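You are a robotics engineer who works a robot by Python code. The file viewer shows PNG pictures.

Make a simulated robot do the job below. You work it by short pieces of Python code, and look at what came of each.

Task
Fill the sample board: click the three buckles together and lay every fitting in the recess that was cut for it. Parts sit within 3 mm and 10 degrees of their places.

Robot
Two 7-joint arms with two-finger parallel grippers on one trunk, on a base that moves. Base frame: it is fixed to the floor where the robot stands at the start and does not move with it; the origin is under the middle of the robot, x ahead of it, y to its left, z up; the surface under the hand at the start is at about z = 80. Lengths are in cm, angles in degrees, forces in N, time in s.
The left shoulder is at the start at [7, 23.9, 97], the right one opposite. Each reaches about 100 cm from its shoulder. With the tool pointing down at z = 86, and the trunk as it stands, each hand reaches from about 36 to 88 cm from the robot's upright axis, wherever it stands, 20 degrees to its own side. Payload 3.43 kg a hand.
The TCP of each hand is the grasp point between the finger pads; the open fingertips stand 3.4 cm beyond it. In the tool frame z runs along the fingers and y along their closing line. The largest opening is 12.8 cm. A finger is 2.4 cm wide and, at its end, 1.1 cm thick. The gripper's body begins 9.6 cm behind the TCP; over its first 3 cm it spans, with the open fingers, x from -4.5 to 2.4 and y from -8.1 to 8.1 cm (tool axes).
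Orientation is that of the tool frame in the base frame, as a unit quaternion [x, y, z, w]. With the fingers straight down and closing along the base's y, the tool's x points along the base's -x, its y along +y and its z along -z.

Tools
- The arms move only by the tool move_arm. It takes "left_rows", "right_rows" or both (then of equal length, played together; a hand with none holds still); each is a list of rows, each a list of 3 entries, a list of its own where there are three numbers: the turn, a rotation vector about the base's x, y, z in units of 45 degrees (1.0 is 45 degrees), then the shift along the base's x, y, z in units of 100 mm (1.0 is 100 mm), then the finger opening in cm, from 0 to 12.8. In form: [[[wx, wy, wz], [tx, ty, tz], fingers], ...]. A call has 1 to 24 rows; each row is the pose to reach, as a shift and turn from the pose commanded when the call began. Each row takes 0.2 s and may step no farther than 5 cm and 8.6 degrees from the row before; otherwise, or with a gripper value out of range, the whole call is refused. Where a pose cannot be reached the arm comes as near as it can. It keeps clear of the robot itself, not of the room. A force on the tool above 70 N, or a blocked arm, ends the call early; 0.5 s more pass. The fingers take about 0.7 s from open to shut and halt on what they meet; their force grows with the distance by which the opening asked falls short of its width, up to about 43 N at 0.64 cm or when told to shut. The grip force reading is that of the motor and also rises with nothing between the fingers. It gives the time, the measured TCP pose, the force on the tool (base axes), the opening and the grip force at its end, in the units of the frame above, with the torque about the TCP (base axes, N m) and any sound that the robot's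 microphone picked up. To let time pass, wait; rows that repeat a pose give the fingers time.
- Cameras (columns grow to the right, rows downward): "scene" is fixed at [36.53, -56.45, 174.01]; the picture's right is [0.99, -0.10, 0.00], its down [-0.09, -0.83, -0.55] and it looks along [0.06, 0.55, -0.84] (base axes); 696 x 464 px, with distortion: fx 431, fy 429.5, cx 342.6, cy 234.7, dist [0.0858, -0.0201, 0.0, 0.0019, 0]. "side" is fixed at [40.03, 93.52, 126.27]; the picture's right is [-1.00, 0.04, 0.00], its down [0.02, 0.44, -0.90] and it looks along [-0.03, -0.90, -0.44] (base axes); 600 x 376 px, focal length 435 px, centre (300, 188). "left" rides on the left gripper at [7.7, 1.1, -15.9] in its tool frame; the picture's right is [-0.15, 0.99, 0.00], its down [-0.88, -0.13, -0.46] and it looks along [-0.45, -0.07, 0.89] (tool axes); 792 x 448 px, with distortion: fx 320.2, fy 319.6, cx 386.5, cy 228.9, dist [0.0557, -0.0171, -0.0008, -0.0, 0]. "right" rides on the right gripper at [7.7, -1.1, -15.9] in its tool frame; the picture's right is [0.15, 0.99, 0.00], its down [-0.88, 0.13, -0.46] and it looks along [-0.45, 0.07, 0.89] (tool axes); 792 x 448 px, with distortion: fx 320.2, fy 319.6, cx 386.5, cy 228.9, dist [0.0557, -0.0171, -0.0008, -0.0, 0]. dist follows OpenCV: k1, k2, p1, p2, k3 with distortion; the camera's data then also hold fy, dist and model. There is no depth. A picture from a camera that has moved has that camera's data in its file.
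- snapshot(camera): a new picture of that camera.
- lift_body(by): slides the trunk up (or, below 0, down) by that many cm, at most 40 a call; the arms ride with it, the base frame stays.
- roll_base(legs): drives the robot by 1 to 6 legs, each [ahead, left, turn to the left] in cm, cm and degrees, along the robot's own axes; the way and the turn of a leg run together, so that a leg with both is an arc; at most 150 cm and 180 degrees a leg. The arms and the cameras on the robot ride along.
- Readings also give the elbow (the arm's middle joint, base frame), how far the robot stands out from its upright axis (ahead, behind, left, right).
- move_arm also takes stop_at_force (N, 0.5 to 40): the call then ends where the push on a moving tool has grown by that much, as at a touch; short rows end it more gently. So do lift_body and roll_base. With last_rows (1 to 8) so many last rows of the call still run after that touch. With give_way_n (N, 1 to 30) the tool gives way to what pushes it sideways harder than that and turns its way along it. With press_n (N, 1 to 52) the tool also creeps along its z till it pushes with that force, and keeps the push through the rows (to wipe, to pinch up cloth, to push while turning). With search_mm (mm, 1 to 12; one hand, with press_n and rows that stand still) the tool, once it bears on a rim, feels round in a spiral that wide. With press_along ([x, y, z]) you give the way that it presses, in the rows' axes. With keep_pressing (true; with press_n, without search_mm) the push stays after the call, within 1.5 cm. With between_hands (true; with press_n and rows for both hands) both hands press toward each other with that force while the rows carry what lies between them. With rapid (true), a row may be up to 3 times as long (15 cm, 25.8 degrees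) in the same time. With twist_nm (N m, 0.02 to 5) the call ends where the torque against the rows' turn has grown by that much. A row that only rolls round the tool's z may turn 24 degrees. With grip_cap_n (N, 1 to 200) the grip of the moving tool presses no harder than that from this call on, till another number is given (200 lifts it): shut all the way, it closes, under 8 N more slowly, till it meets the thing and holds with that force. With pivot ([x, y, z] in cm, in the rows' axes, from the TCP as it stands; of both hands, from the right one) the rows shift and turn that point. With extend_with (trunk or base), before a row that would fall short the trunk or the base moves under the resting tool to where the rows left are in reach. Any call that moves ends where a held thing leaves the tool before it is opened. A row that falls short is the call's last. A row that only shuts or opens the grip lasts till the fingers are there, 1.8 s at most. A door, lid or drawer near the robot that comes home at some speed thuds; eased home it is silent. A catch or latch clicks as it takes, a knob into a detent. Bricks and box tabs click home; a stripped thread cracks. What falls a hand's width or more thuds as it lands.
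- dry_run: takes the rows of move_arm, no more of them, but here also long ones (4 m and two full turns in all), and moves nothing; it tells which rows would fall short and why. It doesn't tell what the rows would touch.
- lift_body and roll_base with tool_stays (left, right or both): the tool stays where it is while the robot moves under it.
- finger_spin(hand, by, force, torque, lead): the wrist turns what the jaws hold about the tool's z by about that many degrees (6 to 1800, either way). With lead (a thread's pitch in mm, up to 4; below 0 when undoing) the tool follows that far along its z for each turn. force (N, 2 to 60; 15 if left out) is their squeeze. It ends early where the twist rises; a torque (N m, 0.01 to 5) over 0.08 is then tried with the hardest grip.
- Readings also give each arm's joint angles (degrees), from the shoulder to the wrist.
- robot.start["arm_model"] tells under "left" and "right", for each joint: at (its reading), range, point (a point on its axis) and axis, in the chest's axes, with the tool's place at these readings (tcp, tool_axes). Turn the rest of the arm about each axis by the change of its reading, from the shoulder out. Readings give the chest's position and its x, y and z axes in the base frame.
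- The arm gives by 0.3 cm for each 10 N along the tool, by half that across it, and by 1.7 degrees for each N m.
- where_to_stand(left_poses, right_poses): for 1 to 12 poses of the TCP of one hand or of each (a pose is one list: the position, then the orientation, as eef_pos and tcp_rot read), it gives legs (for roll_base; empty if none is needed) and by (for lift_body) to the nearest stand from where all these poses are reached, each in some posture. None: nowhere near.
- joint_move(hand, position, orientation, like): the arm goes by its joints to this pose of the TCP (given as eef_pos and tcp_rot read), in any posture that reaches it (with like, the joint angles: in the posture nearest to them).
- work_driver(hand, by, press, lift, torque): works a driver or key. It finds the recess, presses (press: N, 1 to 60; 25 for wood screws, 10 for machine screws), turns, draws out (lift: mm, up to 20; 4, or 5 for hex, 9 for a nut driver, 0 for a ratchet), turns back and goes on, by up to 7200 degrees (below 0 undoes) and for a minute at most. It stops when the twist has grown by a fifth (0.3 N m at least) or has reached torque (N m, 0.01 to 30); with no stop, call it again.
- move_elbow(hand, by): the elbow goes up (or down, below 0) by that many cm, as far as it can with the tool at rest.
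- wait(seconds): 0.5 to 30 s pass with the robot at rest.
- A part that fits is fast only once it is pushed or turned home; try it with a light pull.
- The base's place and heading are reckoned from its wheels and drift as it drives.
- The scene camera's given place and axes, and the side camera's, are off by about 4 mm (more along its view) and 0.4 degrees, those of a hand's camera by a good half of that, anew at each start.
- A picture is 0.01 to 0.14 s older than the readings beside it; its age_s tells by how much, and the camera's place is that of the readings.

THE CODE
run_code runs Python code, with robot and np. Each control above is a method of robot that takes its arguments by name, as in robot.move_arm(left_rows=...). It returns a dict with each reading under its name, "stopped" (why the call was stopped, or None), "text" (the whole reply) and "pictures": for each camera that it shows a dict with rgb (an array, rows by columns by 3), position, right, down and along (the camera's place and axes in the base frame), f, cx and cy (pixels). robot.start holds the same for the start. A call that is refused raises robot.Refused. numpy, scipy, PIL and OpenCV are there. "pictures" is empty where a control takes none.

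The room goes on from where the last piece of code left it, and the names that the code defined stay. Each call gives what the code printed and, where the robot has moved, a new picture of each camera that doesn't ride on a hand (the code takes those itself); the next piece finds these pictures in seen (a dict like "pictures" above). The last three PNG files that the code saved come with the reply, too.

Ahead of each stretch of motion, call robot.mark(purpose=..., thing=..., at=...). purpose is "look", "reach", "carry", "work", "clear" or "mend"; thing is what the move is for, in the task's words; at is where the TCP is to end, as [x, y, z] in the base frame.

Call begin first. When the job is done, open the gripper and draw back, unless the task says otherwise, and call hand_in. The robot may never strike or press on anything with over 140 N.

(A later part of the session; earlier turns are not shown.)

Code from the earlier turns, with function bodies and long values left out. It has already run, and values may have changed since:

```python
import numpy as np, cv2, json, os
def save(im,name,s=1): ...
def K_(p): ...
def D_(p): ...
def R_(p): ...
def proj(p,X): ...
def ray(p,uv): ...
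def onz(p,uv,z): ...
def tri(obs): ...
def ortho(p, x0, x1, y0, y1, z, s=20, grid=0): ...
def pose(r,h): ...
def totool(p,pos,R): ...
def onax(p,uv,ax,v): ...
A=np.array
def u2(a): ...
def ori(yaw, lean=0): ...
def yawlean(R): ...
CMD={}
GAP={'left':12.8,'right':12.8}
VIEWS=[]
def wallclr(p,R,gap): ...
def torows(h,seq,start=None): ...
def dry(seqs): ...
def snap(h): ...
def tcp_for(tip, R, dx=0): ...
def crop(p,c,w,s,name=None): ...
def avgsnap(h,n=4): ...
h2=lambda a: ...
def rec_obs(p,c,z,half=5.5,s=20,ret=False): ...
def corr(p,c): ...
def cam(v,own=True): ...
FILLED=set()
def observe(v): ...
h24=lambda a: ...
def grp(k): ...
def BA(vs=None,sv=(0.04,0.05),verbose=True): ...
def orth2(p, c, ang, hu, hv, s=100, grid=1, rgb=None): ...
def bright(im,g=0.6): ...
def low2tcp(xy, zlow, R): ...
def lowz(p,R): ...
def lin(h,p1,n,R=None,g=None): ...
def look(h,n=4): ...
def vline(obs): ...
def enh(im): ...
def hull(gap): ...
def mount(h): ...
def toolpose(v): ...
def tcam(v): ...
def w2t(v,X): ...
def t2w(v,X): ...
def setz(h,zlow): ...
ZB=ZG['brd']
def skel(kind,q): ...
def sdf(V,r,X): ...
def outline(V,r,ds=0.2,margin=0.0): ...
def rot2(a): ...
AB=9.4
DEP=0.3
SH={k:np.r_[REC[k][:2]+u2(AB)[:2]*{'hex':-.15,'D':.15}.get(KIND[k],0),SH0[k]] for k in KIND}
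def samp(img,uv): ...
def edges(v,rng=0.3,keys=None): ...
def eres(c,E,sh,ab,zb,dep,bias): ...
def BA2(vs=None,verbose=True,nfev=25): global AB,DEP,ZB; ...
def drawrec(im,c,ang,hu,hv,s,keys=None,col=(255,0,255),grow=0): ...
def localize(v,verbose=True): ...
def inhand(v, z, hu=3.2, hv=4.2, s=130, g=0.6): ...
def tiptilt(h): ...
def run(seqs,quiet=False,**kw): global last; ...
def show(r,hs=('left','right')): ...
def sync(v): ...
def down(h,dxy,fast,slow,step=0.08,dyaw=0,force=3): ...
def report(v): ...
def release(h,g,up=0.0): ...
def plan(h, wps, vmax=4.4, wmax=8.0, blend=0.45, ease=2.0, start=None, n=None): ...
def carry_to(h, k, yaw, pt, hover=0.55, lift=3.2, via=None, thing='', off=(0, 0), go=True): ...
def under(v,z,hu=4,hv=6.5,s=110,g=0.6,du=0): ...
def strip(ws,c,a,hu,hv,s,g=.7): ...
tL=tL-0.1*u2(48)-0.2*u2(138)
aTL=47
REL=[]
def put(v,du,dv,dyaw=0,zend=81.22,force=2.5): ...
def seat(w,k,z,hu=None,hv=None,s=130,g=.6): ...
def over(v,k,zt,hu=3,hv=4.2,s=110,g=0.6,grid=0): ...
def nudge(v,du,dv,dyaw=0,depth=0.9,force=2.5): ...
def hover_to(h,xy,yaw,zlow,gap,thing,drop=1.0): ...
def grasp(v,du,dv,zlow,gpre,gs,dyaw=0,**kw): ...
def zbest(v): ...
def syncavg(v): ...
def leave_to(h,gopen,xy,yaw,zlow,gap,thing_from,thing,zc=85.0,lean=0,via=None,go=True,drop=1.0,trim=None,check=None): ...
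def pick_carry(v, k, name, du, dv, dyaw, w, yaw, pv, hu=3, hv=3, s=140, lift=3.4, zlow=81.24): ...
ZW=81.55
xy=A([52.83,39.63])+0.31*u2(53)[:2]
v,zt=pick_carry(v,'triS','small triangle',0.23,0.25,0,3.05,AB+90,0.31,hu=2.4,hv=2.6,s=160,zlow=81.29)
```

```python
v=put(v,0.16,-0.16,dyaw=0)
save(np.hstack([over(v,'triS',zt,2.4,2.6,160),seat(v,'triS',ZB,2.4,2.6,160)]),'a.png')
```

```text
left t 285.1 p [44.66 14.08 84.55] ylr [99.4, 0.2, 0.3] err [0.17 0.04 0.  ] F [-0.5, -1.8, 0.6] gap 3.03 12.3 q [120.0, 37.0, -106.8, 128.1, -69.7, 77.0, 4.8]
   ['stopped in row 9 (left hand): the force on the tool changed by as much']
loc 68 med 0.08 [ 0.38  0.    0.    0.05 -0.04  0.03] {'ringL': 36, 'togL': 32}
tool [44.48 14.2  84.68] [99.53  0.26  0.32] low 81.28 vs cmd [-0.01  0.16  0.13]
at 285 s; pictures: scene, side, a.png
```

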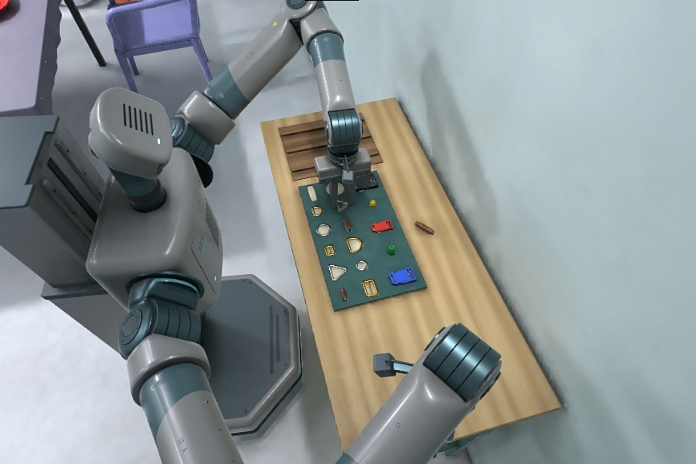

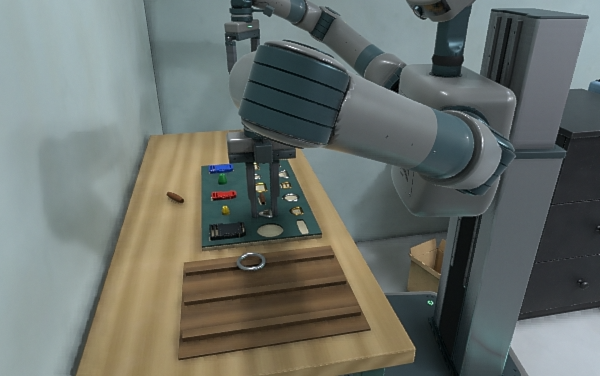

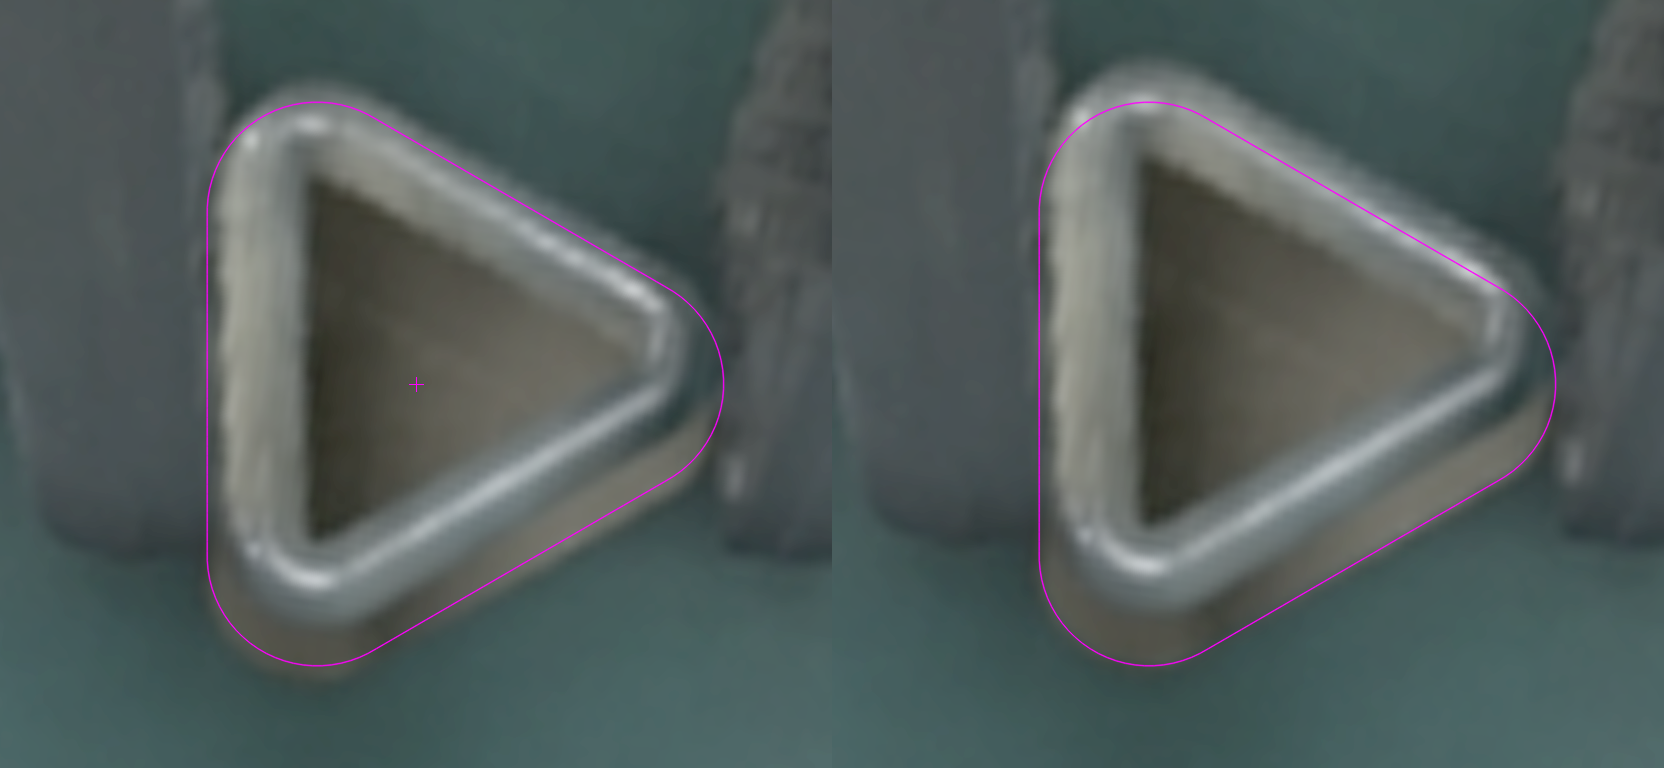

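```python
p0,R0=CMD['left']; a=yawlean(R0)[0]
p1=p0-0.17*u2(a)+[0,0,0.02]
robot.mark(purpose='carry',thing='small triangle',at=p1.tolist())
run({'left':[(p1,R0,GAP['left'])]})
v=look('left'); localize(v); report(v); sync(v)
save(np.hstack([over(v,'triS',zt,2.4,2.6,160),seat(v,'triS',ZB,2.4,2.6,160)]),'a.png')
print(tL,aTL)
Rg=ori(aTL,0); pg=low2tcp(tL[:2],82.0,Rg); print('wall',wallclr(pg,Rg,7.0),wallclr(pg-[0,0,1.6],Rg,7.0))
Rp=ori(AB,0); pp=low2tcp(SH['togL'][:2],81.25,Rp)
print(robot.dry_run(left_rows=torows('left',[(CMD['left'][0]+[0,0,4],R0,4),(pg+[0,0,3],Rg,7),(pg-[0,0,1.6],Rg,7),(pg+[0,0,3],Rg,5),(pp+[0,0,4],Rp,5),(pp,Rp,5)]))['text'])
```

```text
left t 285.7 p [44.81 14.   84.51] ylr [99.1, 0.2, 0.4] err [ 0.3  -0.03 -0.19] F [0.0, -0.1, 0.8] gap 3.03 12.5 q [119.9, 36.7, -106.8, 127.9, -69.7, 77.1, 4.5]
loc 65 med 0.07 [ 0.3   0.01 -0.03  0.05 -0.02  0.13] {'ringL': 33, 'togL': 32}
tool [44.53 14.07 84.67] [99.13  0.2   0.35] low 81.26 vs cmd [ 0.02  0.04 -0.04]
[65.3817159  4.6918594 80.8      ] 47
wall 5.4767056981088444 5.4767056981088444
every row is in reach
at 286 s; pictures: scene, side, a.png
```

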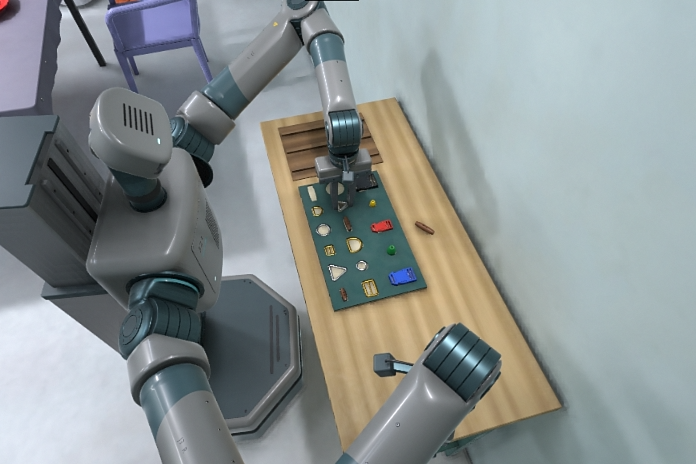

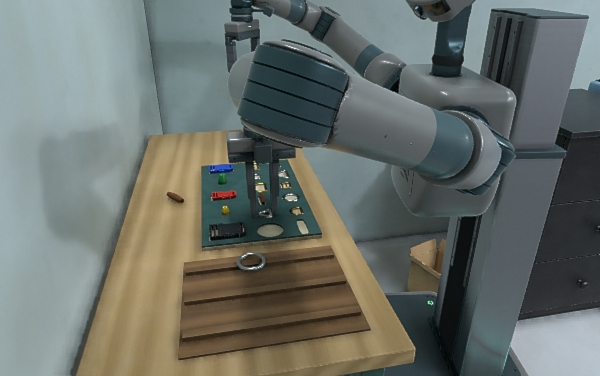

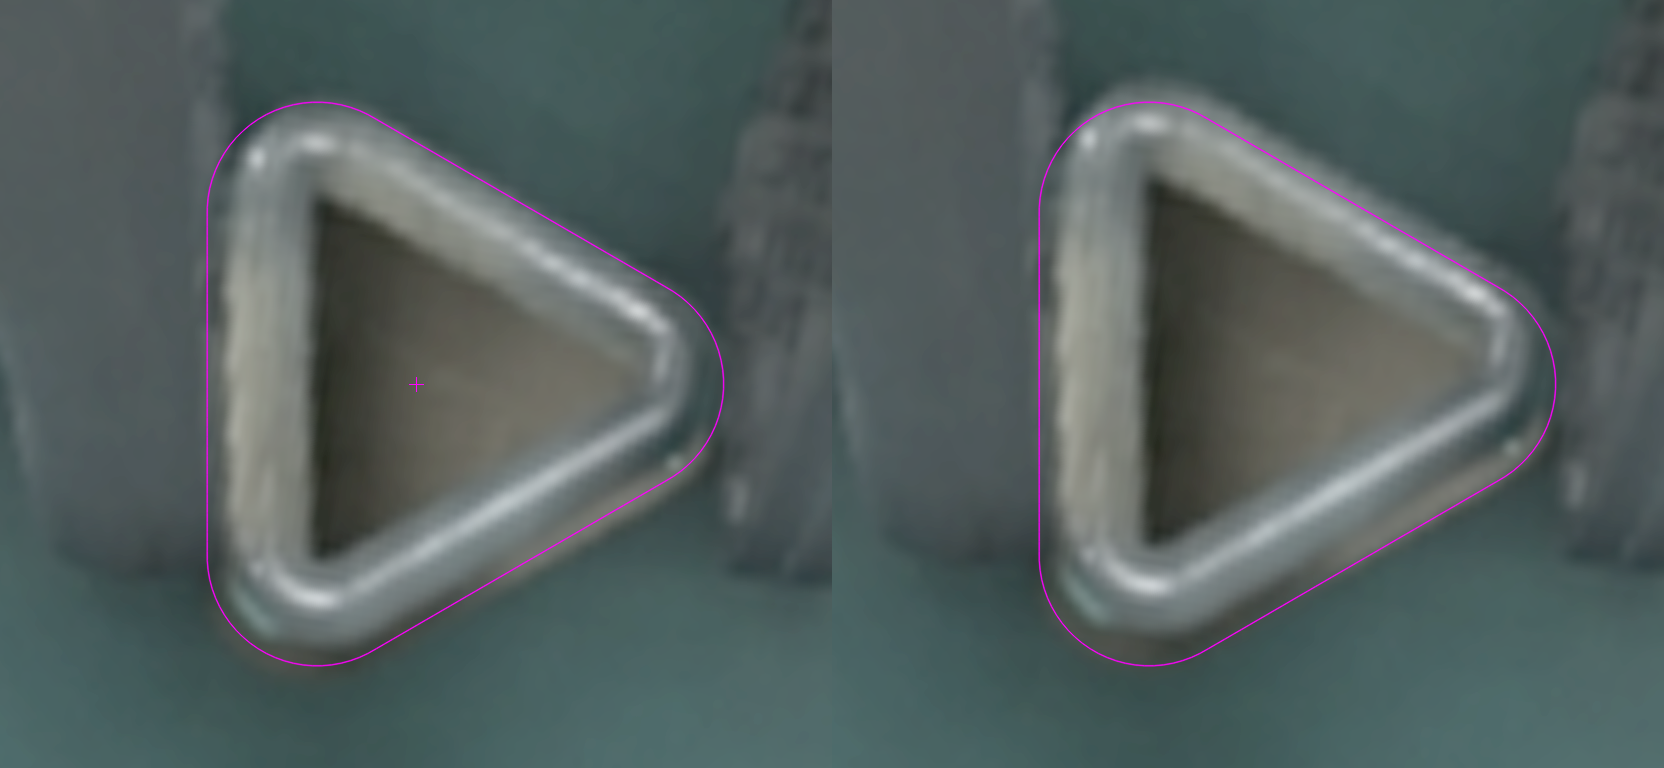

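```python
FILLED.add('triS')
for w in VIEWS: w['early']=True
v=leave_to('left',3.95,tL[:2],aTL,82.1,7.0,'small triangle','large toggle',zc=85.2,drop=1.65)
save(seat(REL[-1],'triS',ZB-DEP+.28,2.4,2.6,160),'a.png')
save(under(v,80.8,3,5,120),'b.png')
```

```text
13 rows, wall 5.5 every row is in reach
left t 289.4 p [65.47  4.65 85.39] ylr [46.9, 0.2, 0.6] err [ 0.09 -0.04 -0.11] F [0.4, -0.5, -0.5] gap 7.03 0.1 q [107.7, 16.8, -100.0, 81.3, -72.4, 88.3, -70.4]
few edges 0
tool [65.66  4.63 85.44] [46.88  0.19  0.45] low 82.04 vs cmd [ 0.28 -0.06 -0.06]
zbest 82.04
at 289 s; pictures: scene, side, a.png, b.png
```

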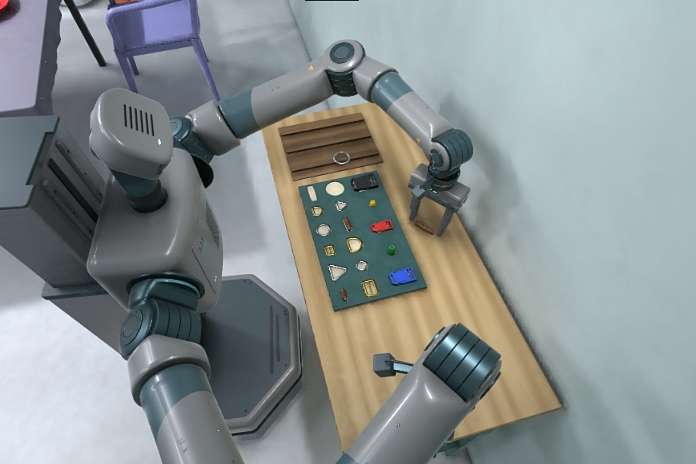

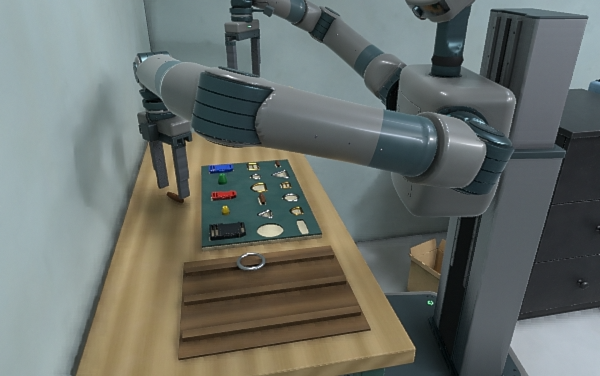

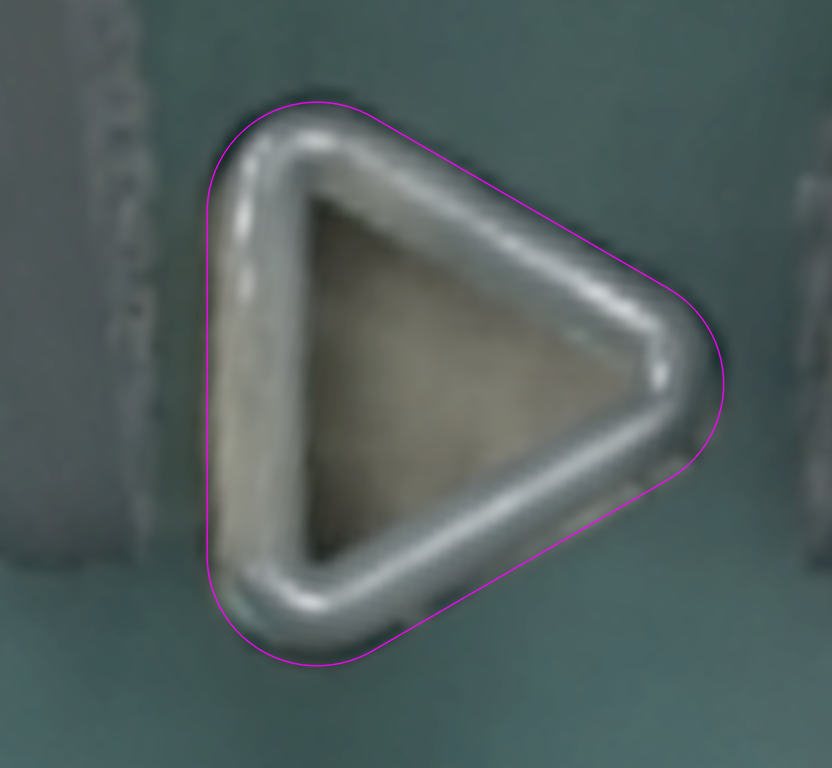

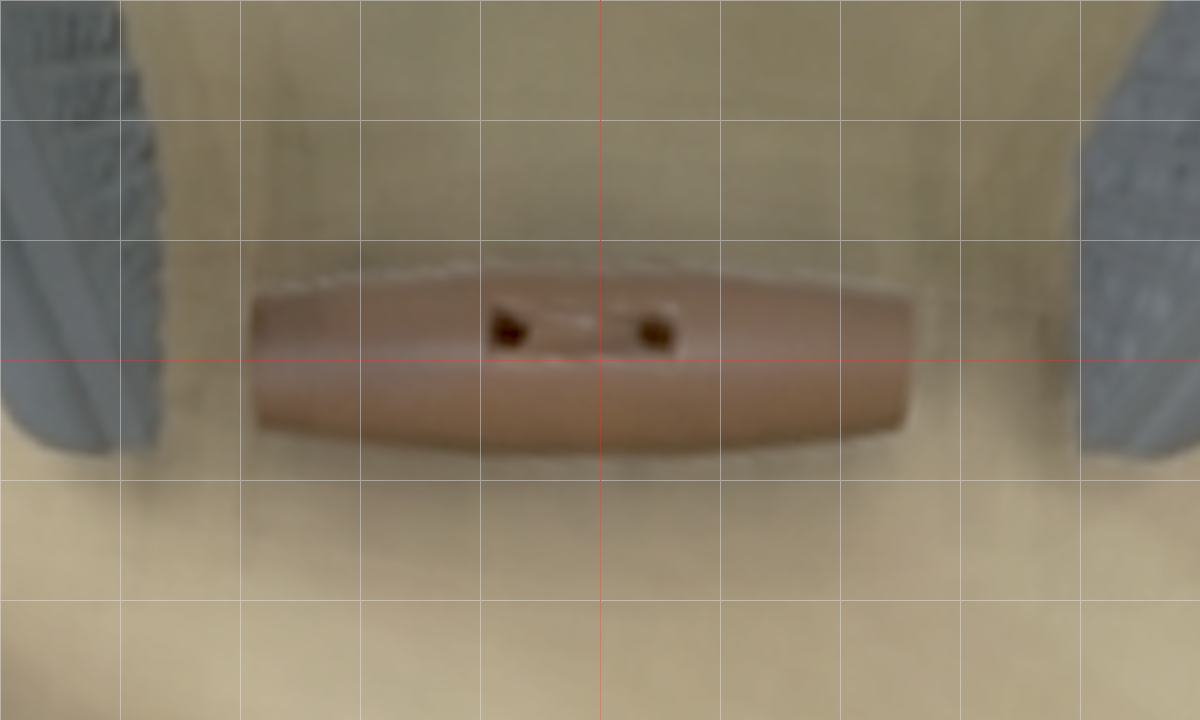

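```python
r=grasp(v,-0.02,0.26,80.44,6.1,[4.8],dyaw=0,grip_cap_n=15)
g=look('left'); localize(g); report(g); zl=zbest(g); zt=3.4+zl-80.8; print(zl,zt)
save(inhand(g,zt,2.2,3.8,140),'a.png')
```

```text
left t 291.2 p [65.46  4.81 83.86] ylr [46.5, 0.0, 0.5] err [0.   0.02 0.02] F [0.9, 0.2, -0.1] gap 5.33 11.9 q [106.5, 17.3, -100.4, 82.7, -73.6, 87.1, -70.1]
few edges 0
tool [65.43  4.86 83.96] [46.4   0.08  0.53] low 80.55 vs cmd [-0.03  0.07  0.12]
80.48454090987758 3.084540909877589
at 291 s; pictures: scene, side, a.png
```

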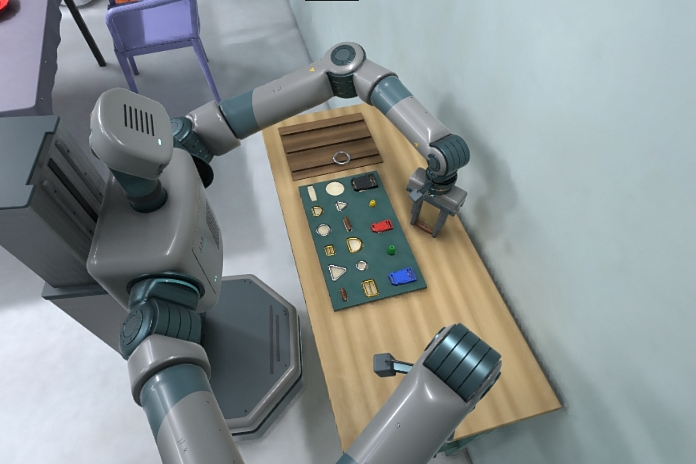

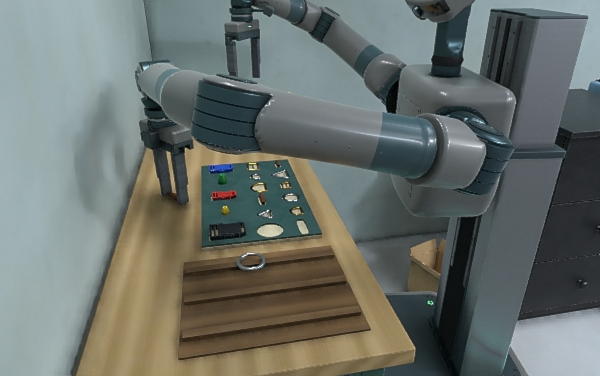

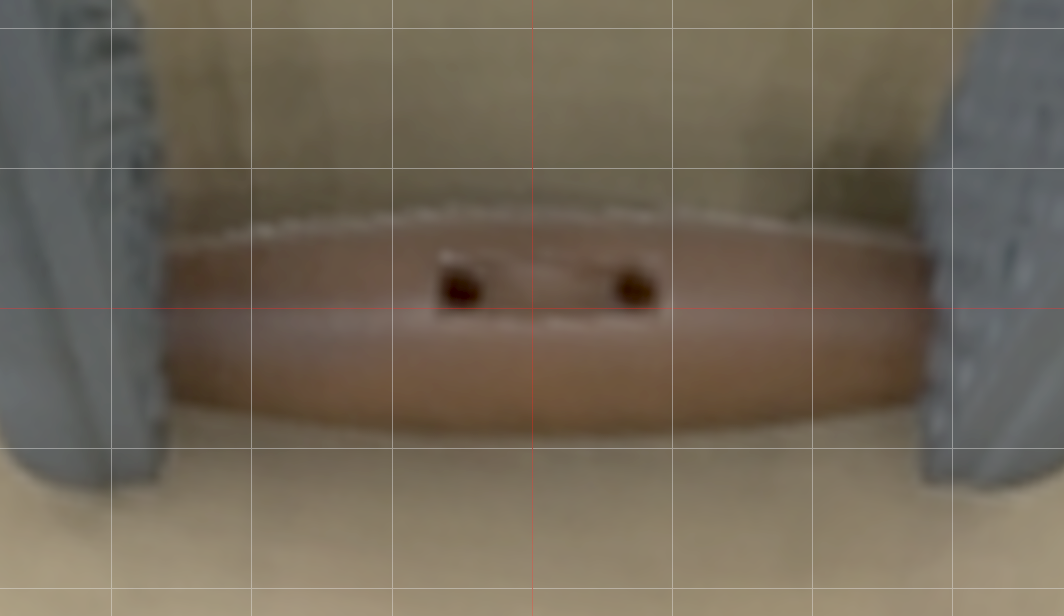

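```python
syncavg(g)
v=carry_to('left','togL',AB,[0.1,-0.1,zt+0.75],hover=0.45,lift=4.8,thing='large toggle')
save(np.hstack([over(v,'togL',zt,2.0,3.4,120),seat(v,'togL',ZB,2.0,3.4,120)]),'a.png')
```

```text
14 rows, wall 5.4 every row is in reach
left t 294.4 p [36.89 19.17 85.47] ylr [9.3, 0.5, 0.6] err [ 0.04 -0.12 -0.05] F [0.6, 0.3, -0.8] gap 5.32 12.8 q [113.2, 46.6, -92.3, 141.9, -68.2, 87.0, -76.4]
loc 57 med 0.06 [ 0.11 -0.26 -0.09 -0.02 -0.02  0.  ] {'ringL': 57}
tool [36.71 19.24 85.55] [9.36 0.51 0.63] low 82.14 vs cmd [-0.14 -0.05  0.03]
at 294 s; pictures: scene, side, a.png
```

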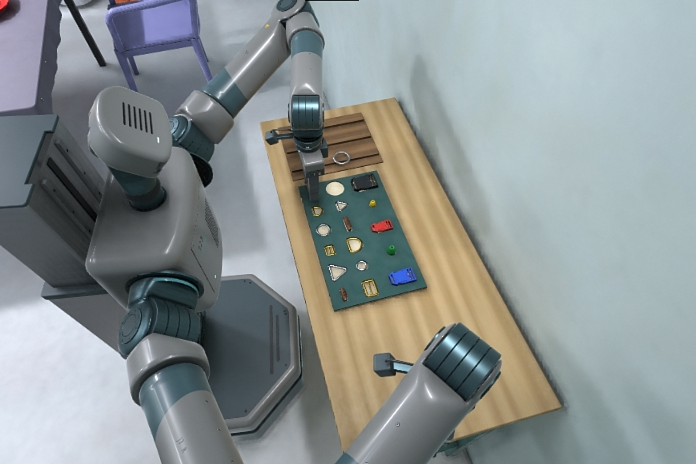

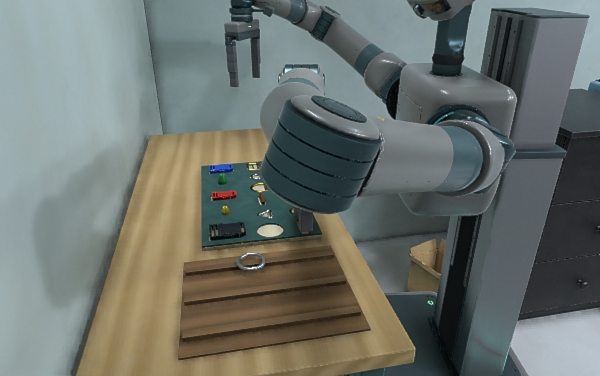

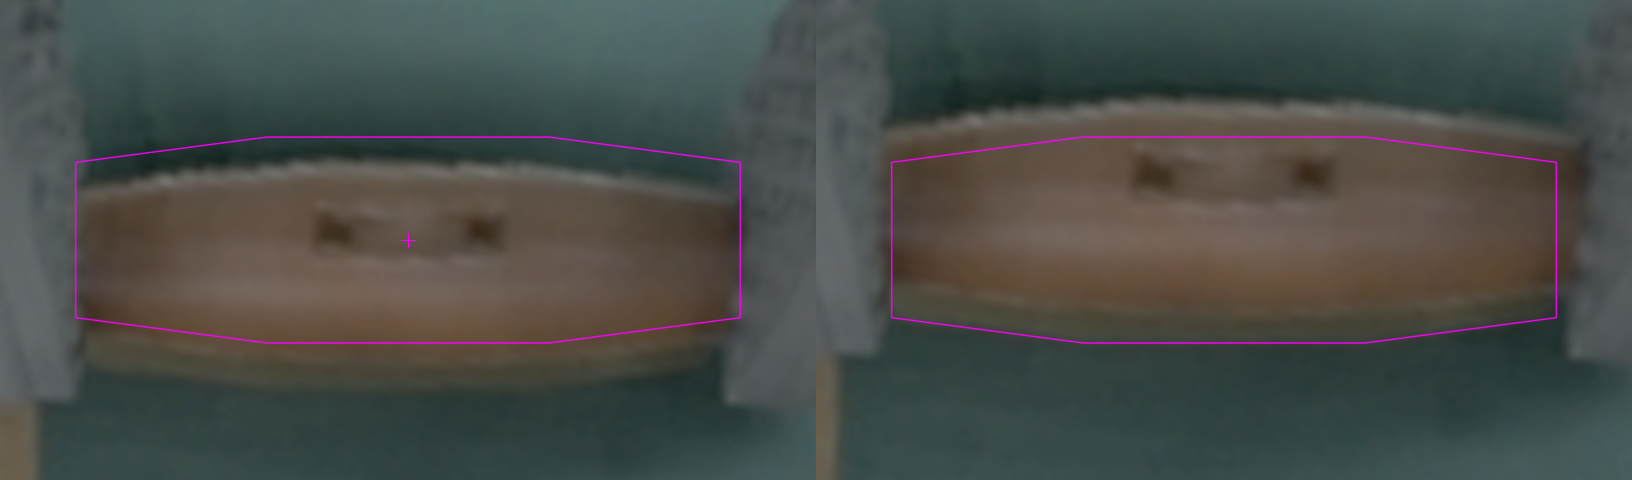

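```python
v=put(v,0.19,-0.02,dyaw=0.5)
save(np.hstack([over(v,'togL',zt,2.0,3.4,120),seat(v,'togL',ZB,2.0,3.4,120)]),'a.png')
```

```text
left t 296.9 p [36.94 19.29 84.68] ylr [9.8, 0.1, 0.5] err [0.04 0.04 0.  ] F [-0.7, -0.6, -0.7] gap 5.32 12.7 q [112.2, 46.8, -92.8, 142.5, -70.0, 86.7, -75.6]
   ['stopped in row 10 (left hand): the force on the tool changed by as muc']
loc 58 med 0.07 [-0.11 -0.28 -0.15 -0.    0.02 -0.  ] {'ringL': 58}
tool [36.83 19.31 84.72] [9.84 0.12 0.53] low 81.32 vs cmd [-0.07  0.06  0.04]
at 297 s; pictures: scene, side, a.png
```

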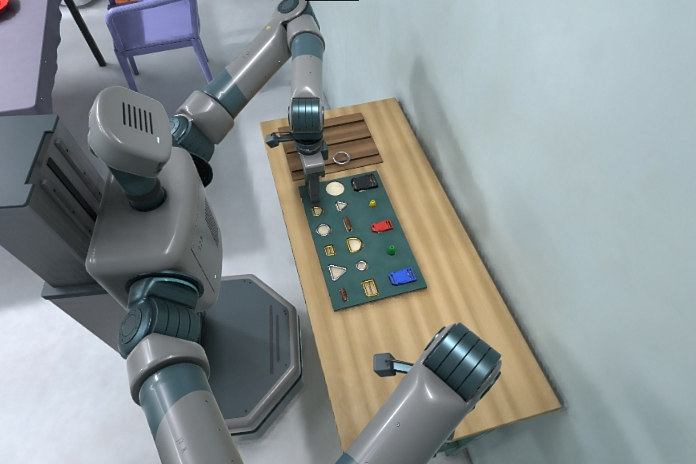

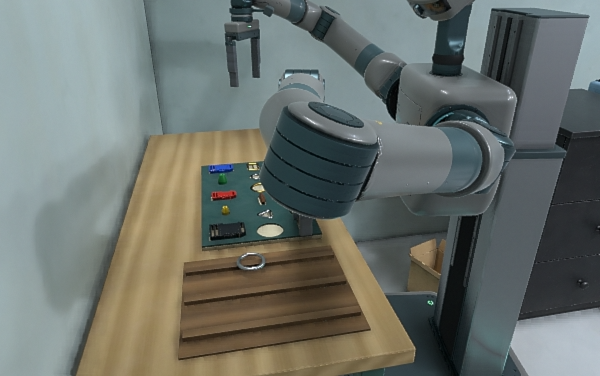

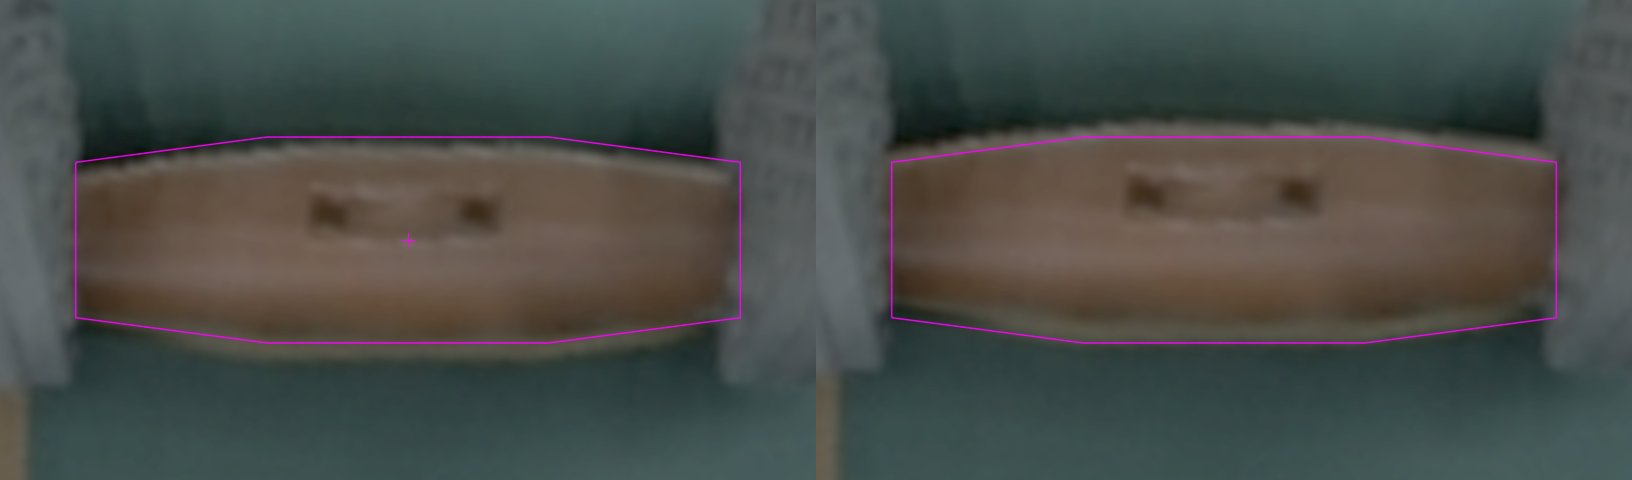

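```python
FILLED.add('togL')
for w in VIEWS: w['early']=True
v=leave_to('left',6.1,(46.5,31.0),99.6,82.25,6.3,'large toggle','large ring',zc=84.5)
save(seat(REL[-1],'togL',81.63,2.0,3.6,140),'a.png')
save(under(v,ZW,3.5,4.5,120),'b.png')
```

```text
16 rows, wall 19.3 every row is in reach
left t 301.5 p [46.85 30.97 85.47] ylr [98.9, 0.5, 0.4] err [ 0.35 -0.03 -0.18] F [0.0, 0.1, 0.2] gap 6.2 0.1 q [116.4, 61.0, -103.1, 125.3, -73.6, 90.7, -17.9]
loc 32 med 0.07 [ 0.4   0.02 -0.03  0.   -0.02 -0.02] {'ringL': 32}
tool [46.42 31.09 85.47] [99.08  0.45  0.27] low 82.06 vs cmd [-0.08  0.09 -0.18]
zbest 82.12
at 302 s; pictures: scene, side, a.png, b.png
```

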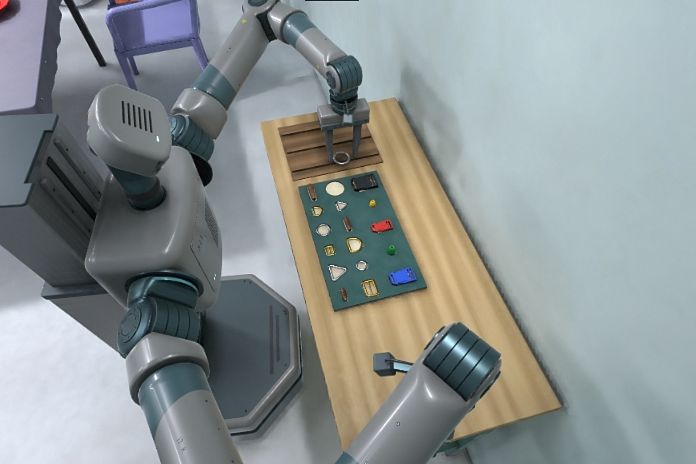

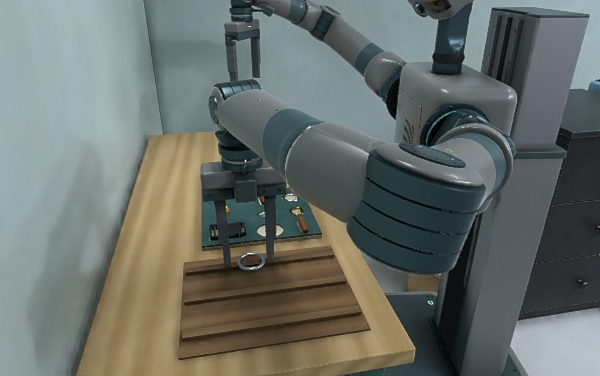

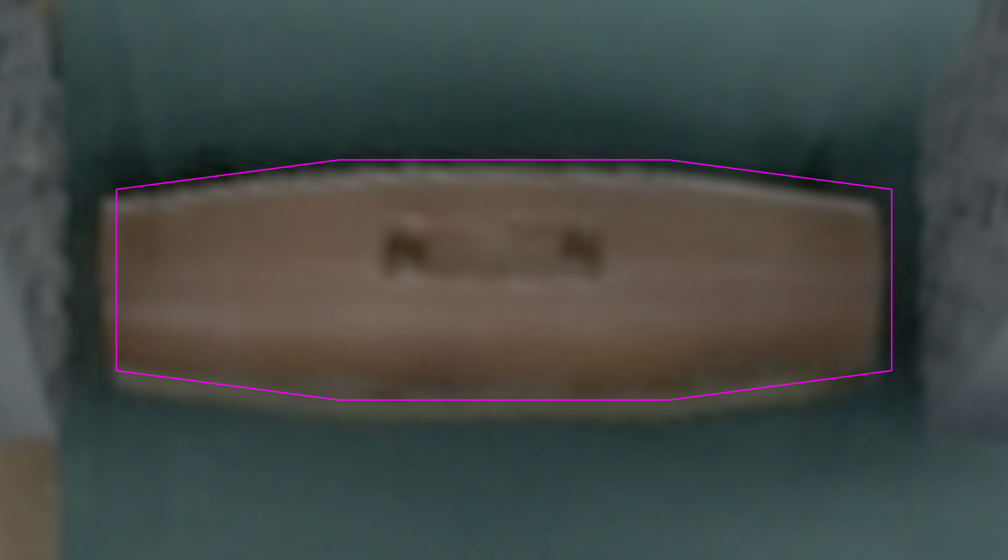

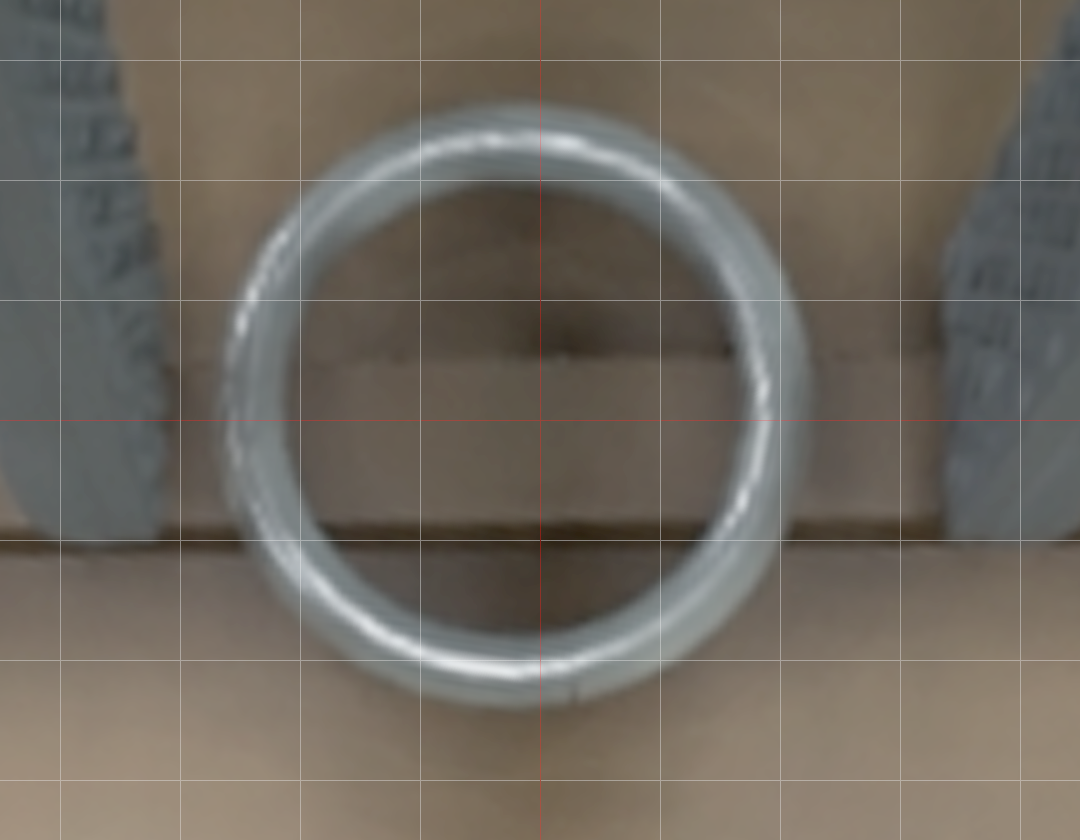

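```python
v,zt=pick_carry(v,'ringL','large ring',0.11,0.30,0,4.92,AB+90,0,hu=3.2,hv=4.6,s=90,zlow=81.31,lift=3.0)
print(zt)
save(np.hstack([over(v,'ringL',zt,3.2,3.2,130),seat(v,'ringL',ZB,3.2,3.2,130)]),'d.png')
```

```text
left t 304.0 p [46.53 31.03 84.71] ylr [99.1, 0.4, 0.3] err [ 0.42 -0.12 -0.  ] F [-0.3, -0.2, -0.2] gap 4.88 12.6 q [115.7, 61.2, -103.2, 126.2, -74.4, 90.1, -17.3]
loc 32 med 0.07 [ 0.32  0.02 -0.02  0.01 -0.02 -0.01] {'ringL': 32}
tool [46.23 30.99 84.82] [99.08  0.42  0.26] low 81.41 vs cmd [ 0.12 -0.15  0.11]
tips 81.34 wire zt 3.19
8 rows, wall 19.6 every row is in reach
left t 306.3 p [43.12 20.25 85.34] ylr [99.1, 0.2, 0.6] err [ 0.04 -0.01  0.03] F [0.8, 0.2, 0.1] gap 4.88 13.1 q [117.5, 47.2, -102.1, 132.0, -70.3, 83.9, 0.9]
loc 18 med 0.09 [ 0.26 -0.03  0.   -0.01 -0.02 -0.  ] {'ringL': 18}
tool [42.89 20.24 85.39] [99.16  0.23  0.53] low 81.98 vs cmd [-0.18 -0.02  0.07]
3.1908306186222433
at 306 s; pictures: scene, side, a.png, c.png, d.png
```

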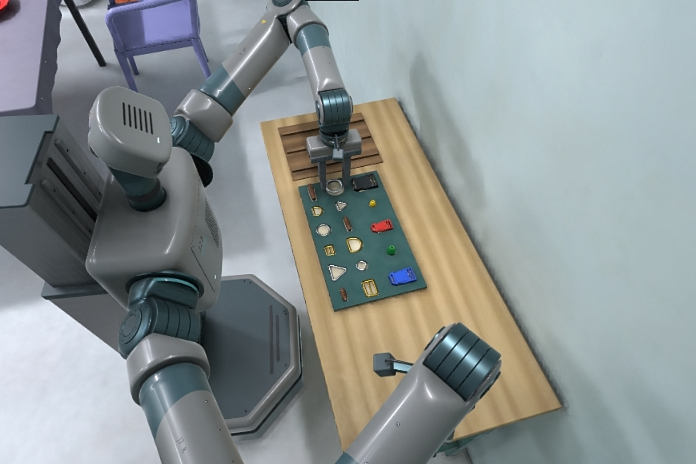

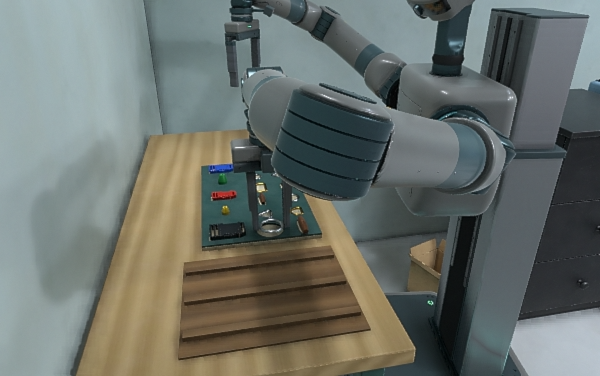

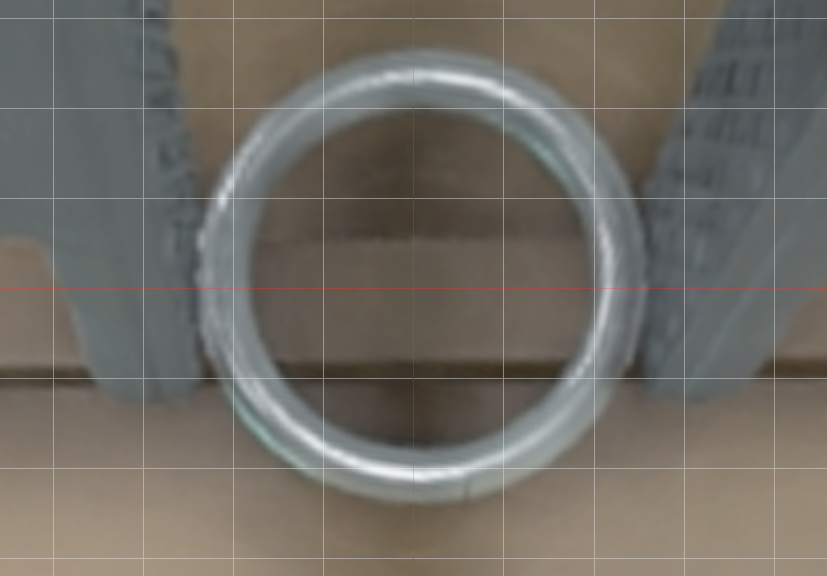

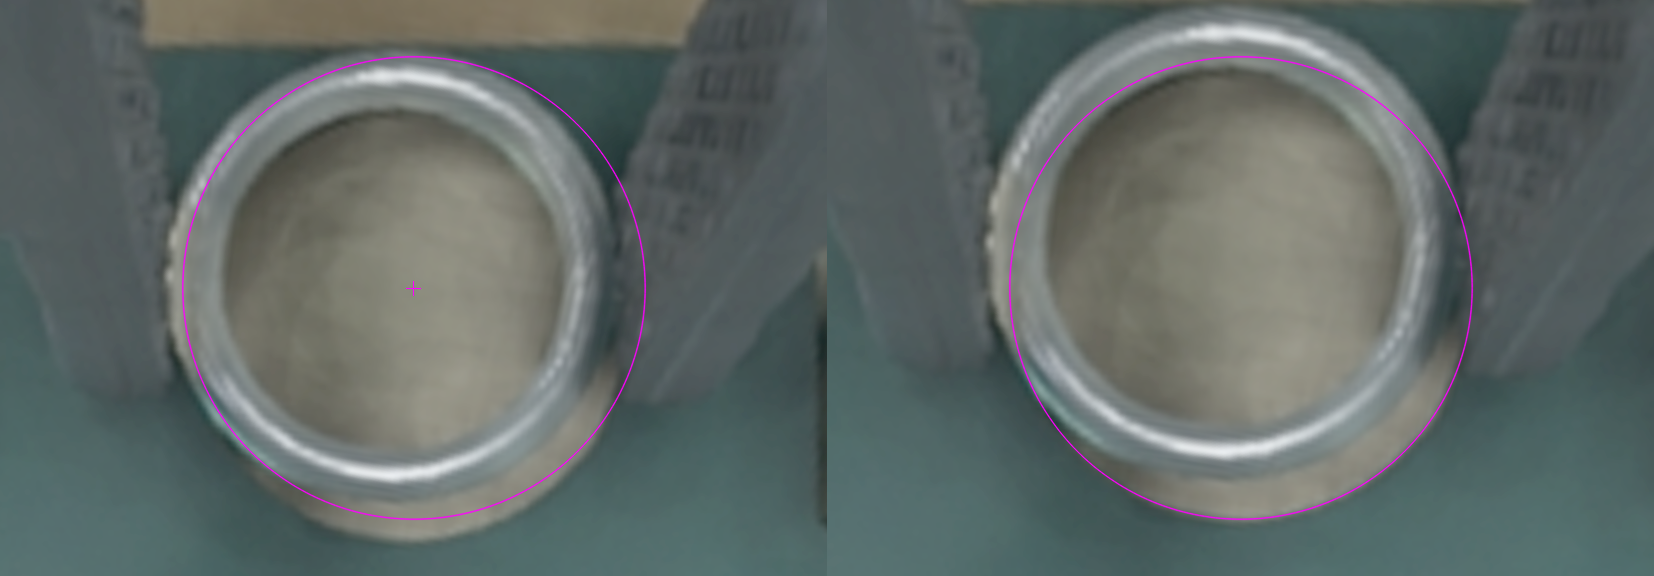

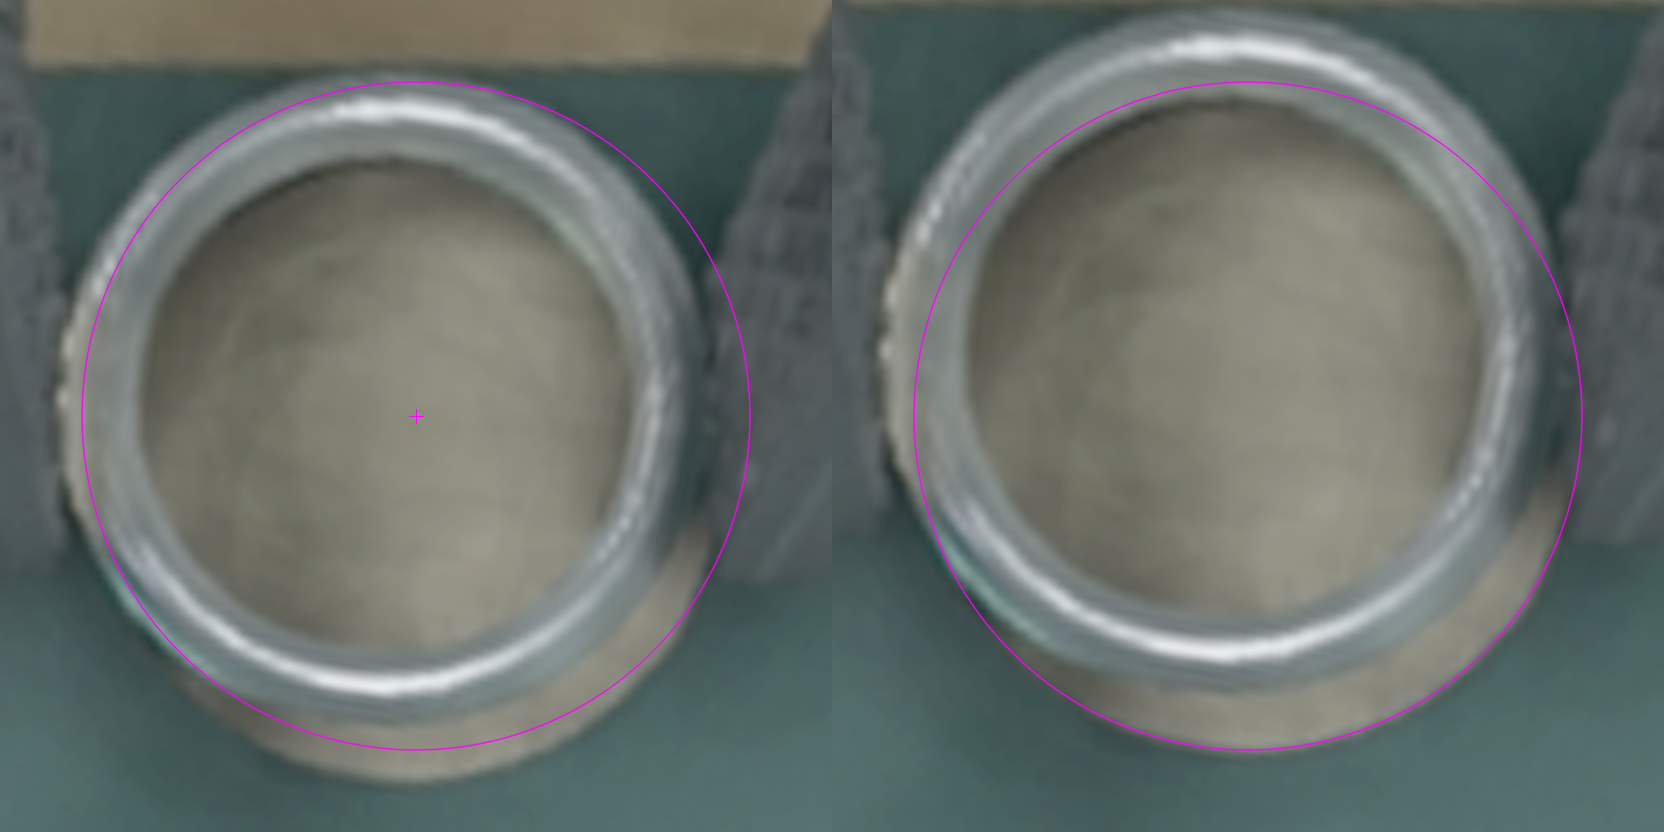

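```python
v=put(v,-0.13,-0.22)
save(np.hstack([over(v,'ringL',zt,3.2,3.2,130),seat(v,'ringL',ZB,3.2,3.2,130)]),'a.png')
save(seat(v,'ringL',ZB,3.6,8,90),'b.png')
```

```text
left t 308.6 p [43.39 20.03 84.67] ylr [99.1, 0.1, 0.5] err [ 0.26 -0.12  0.  ] F [0.3, -0.1, -1.2] gap 4.88 12.7 q [116.5, 46.8, -102.4, 132.0, -71.4, 83.5, 1.2]
   ['stopped in row 9 (left hand): the force on the tool changed by as much']
few edges 0
tool [43.57 19.97 84.7 ] [99.09  0.12  0.46] low 81.30 vs cmd [ 0.44 -0.17  0.03]
at 309 s; pictures: scene, side, a.png, b.png
```

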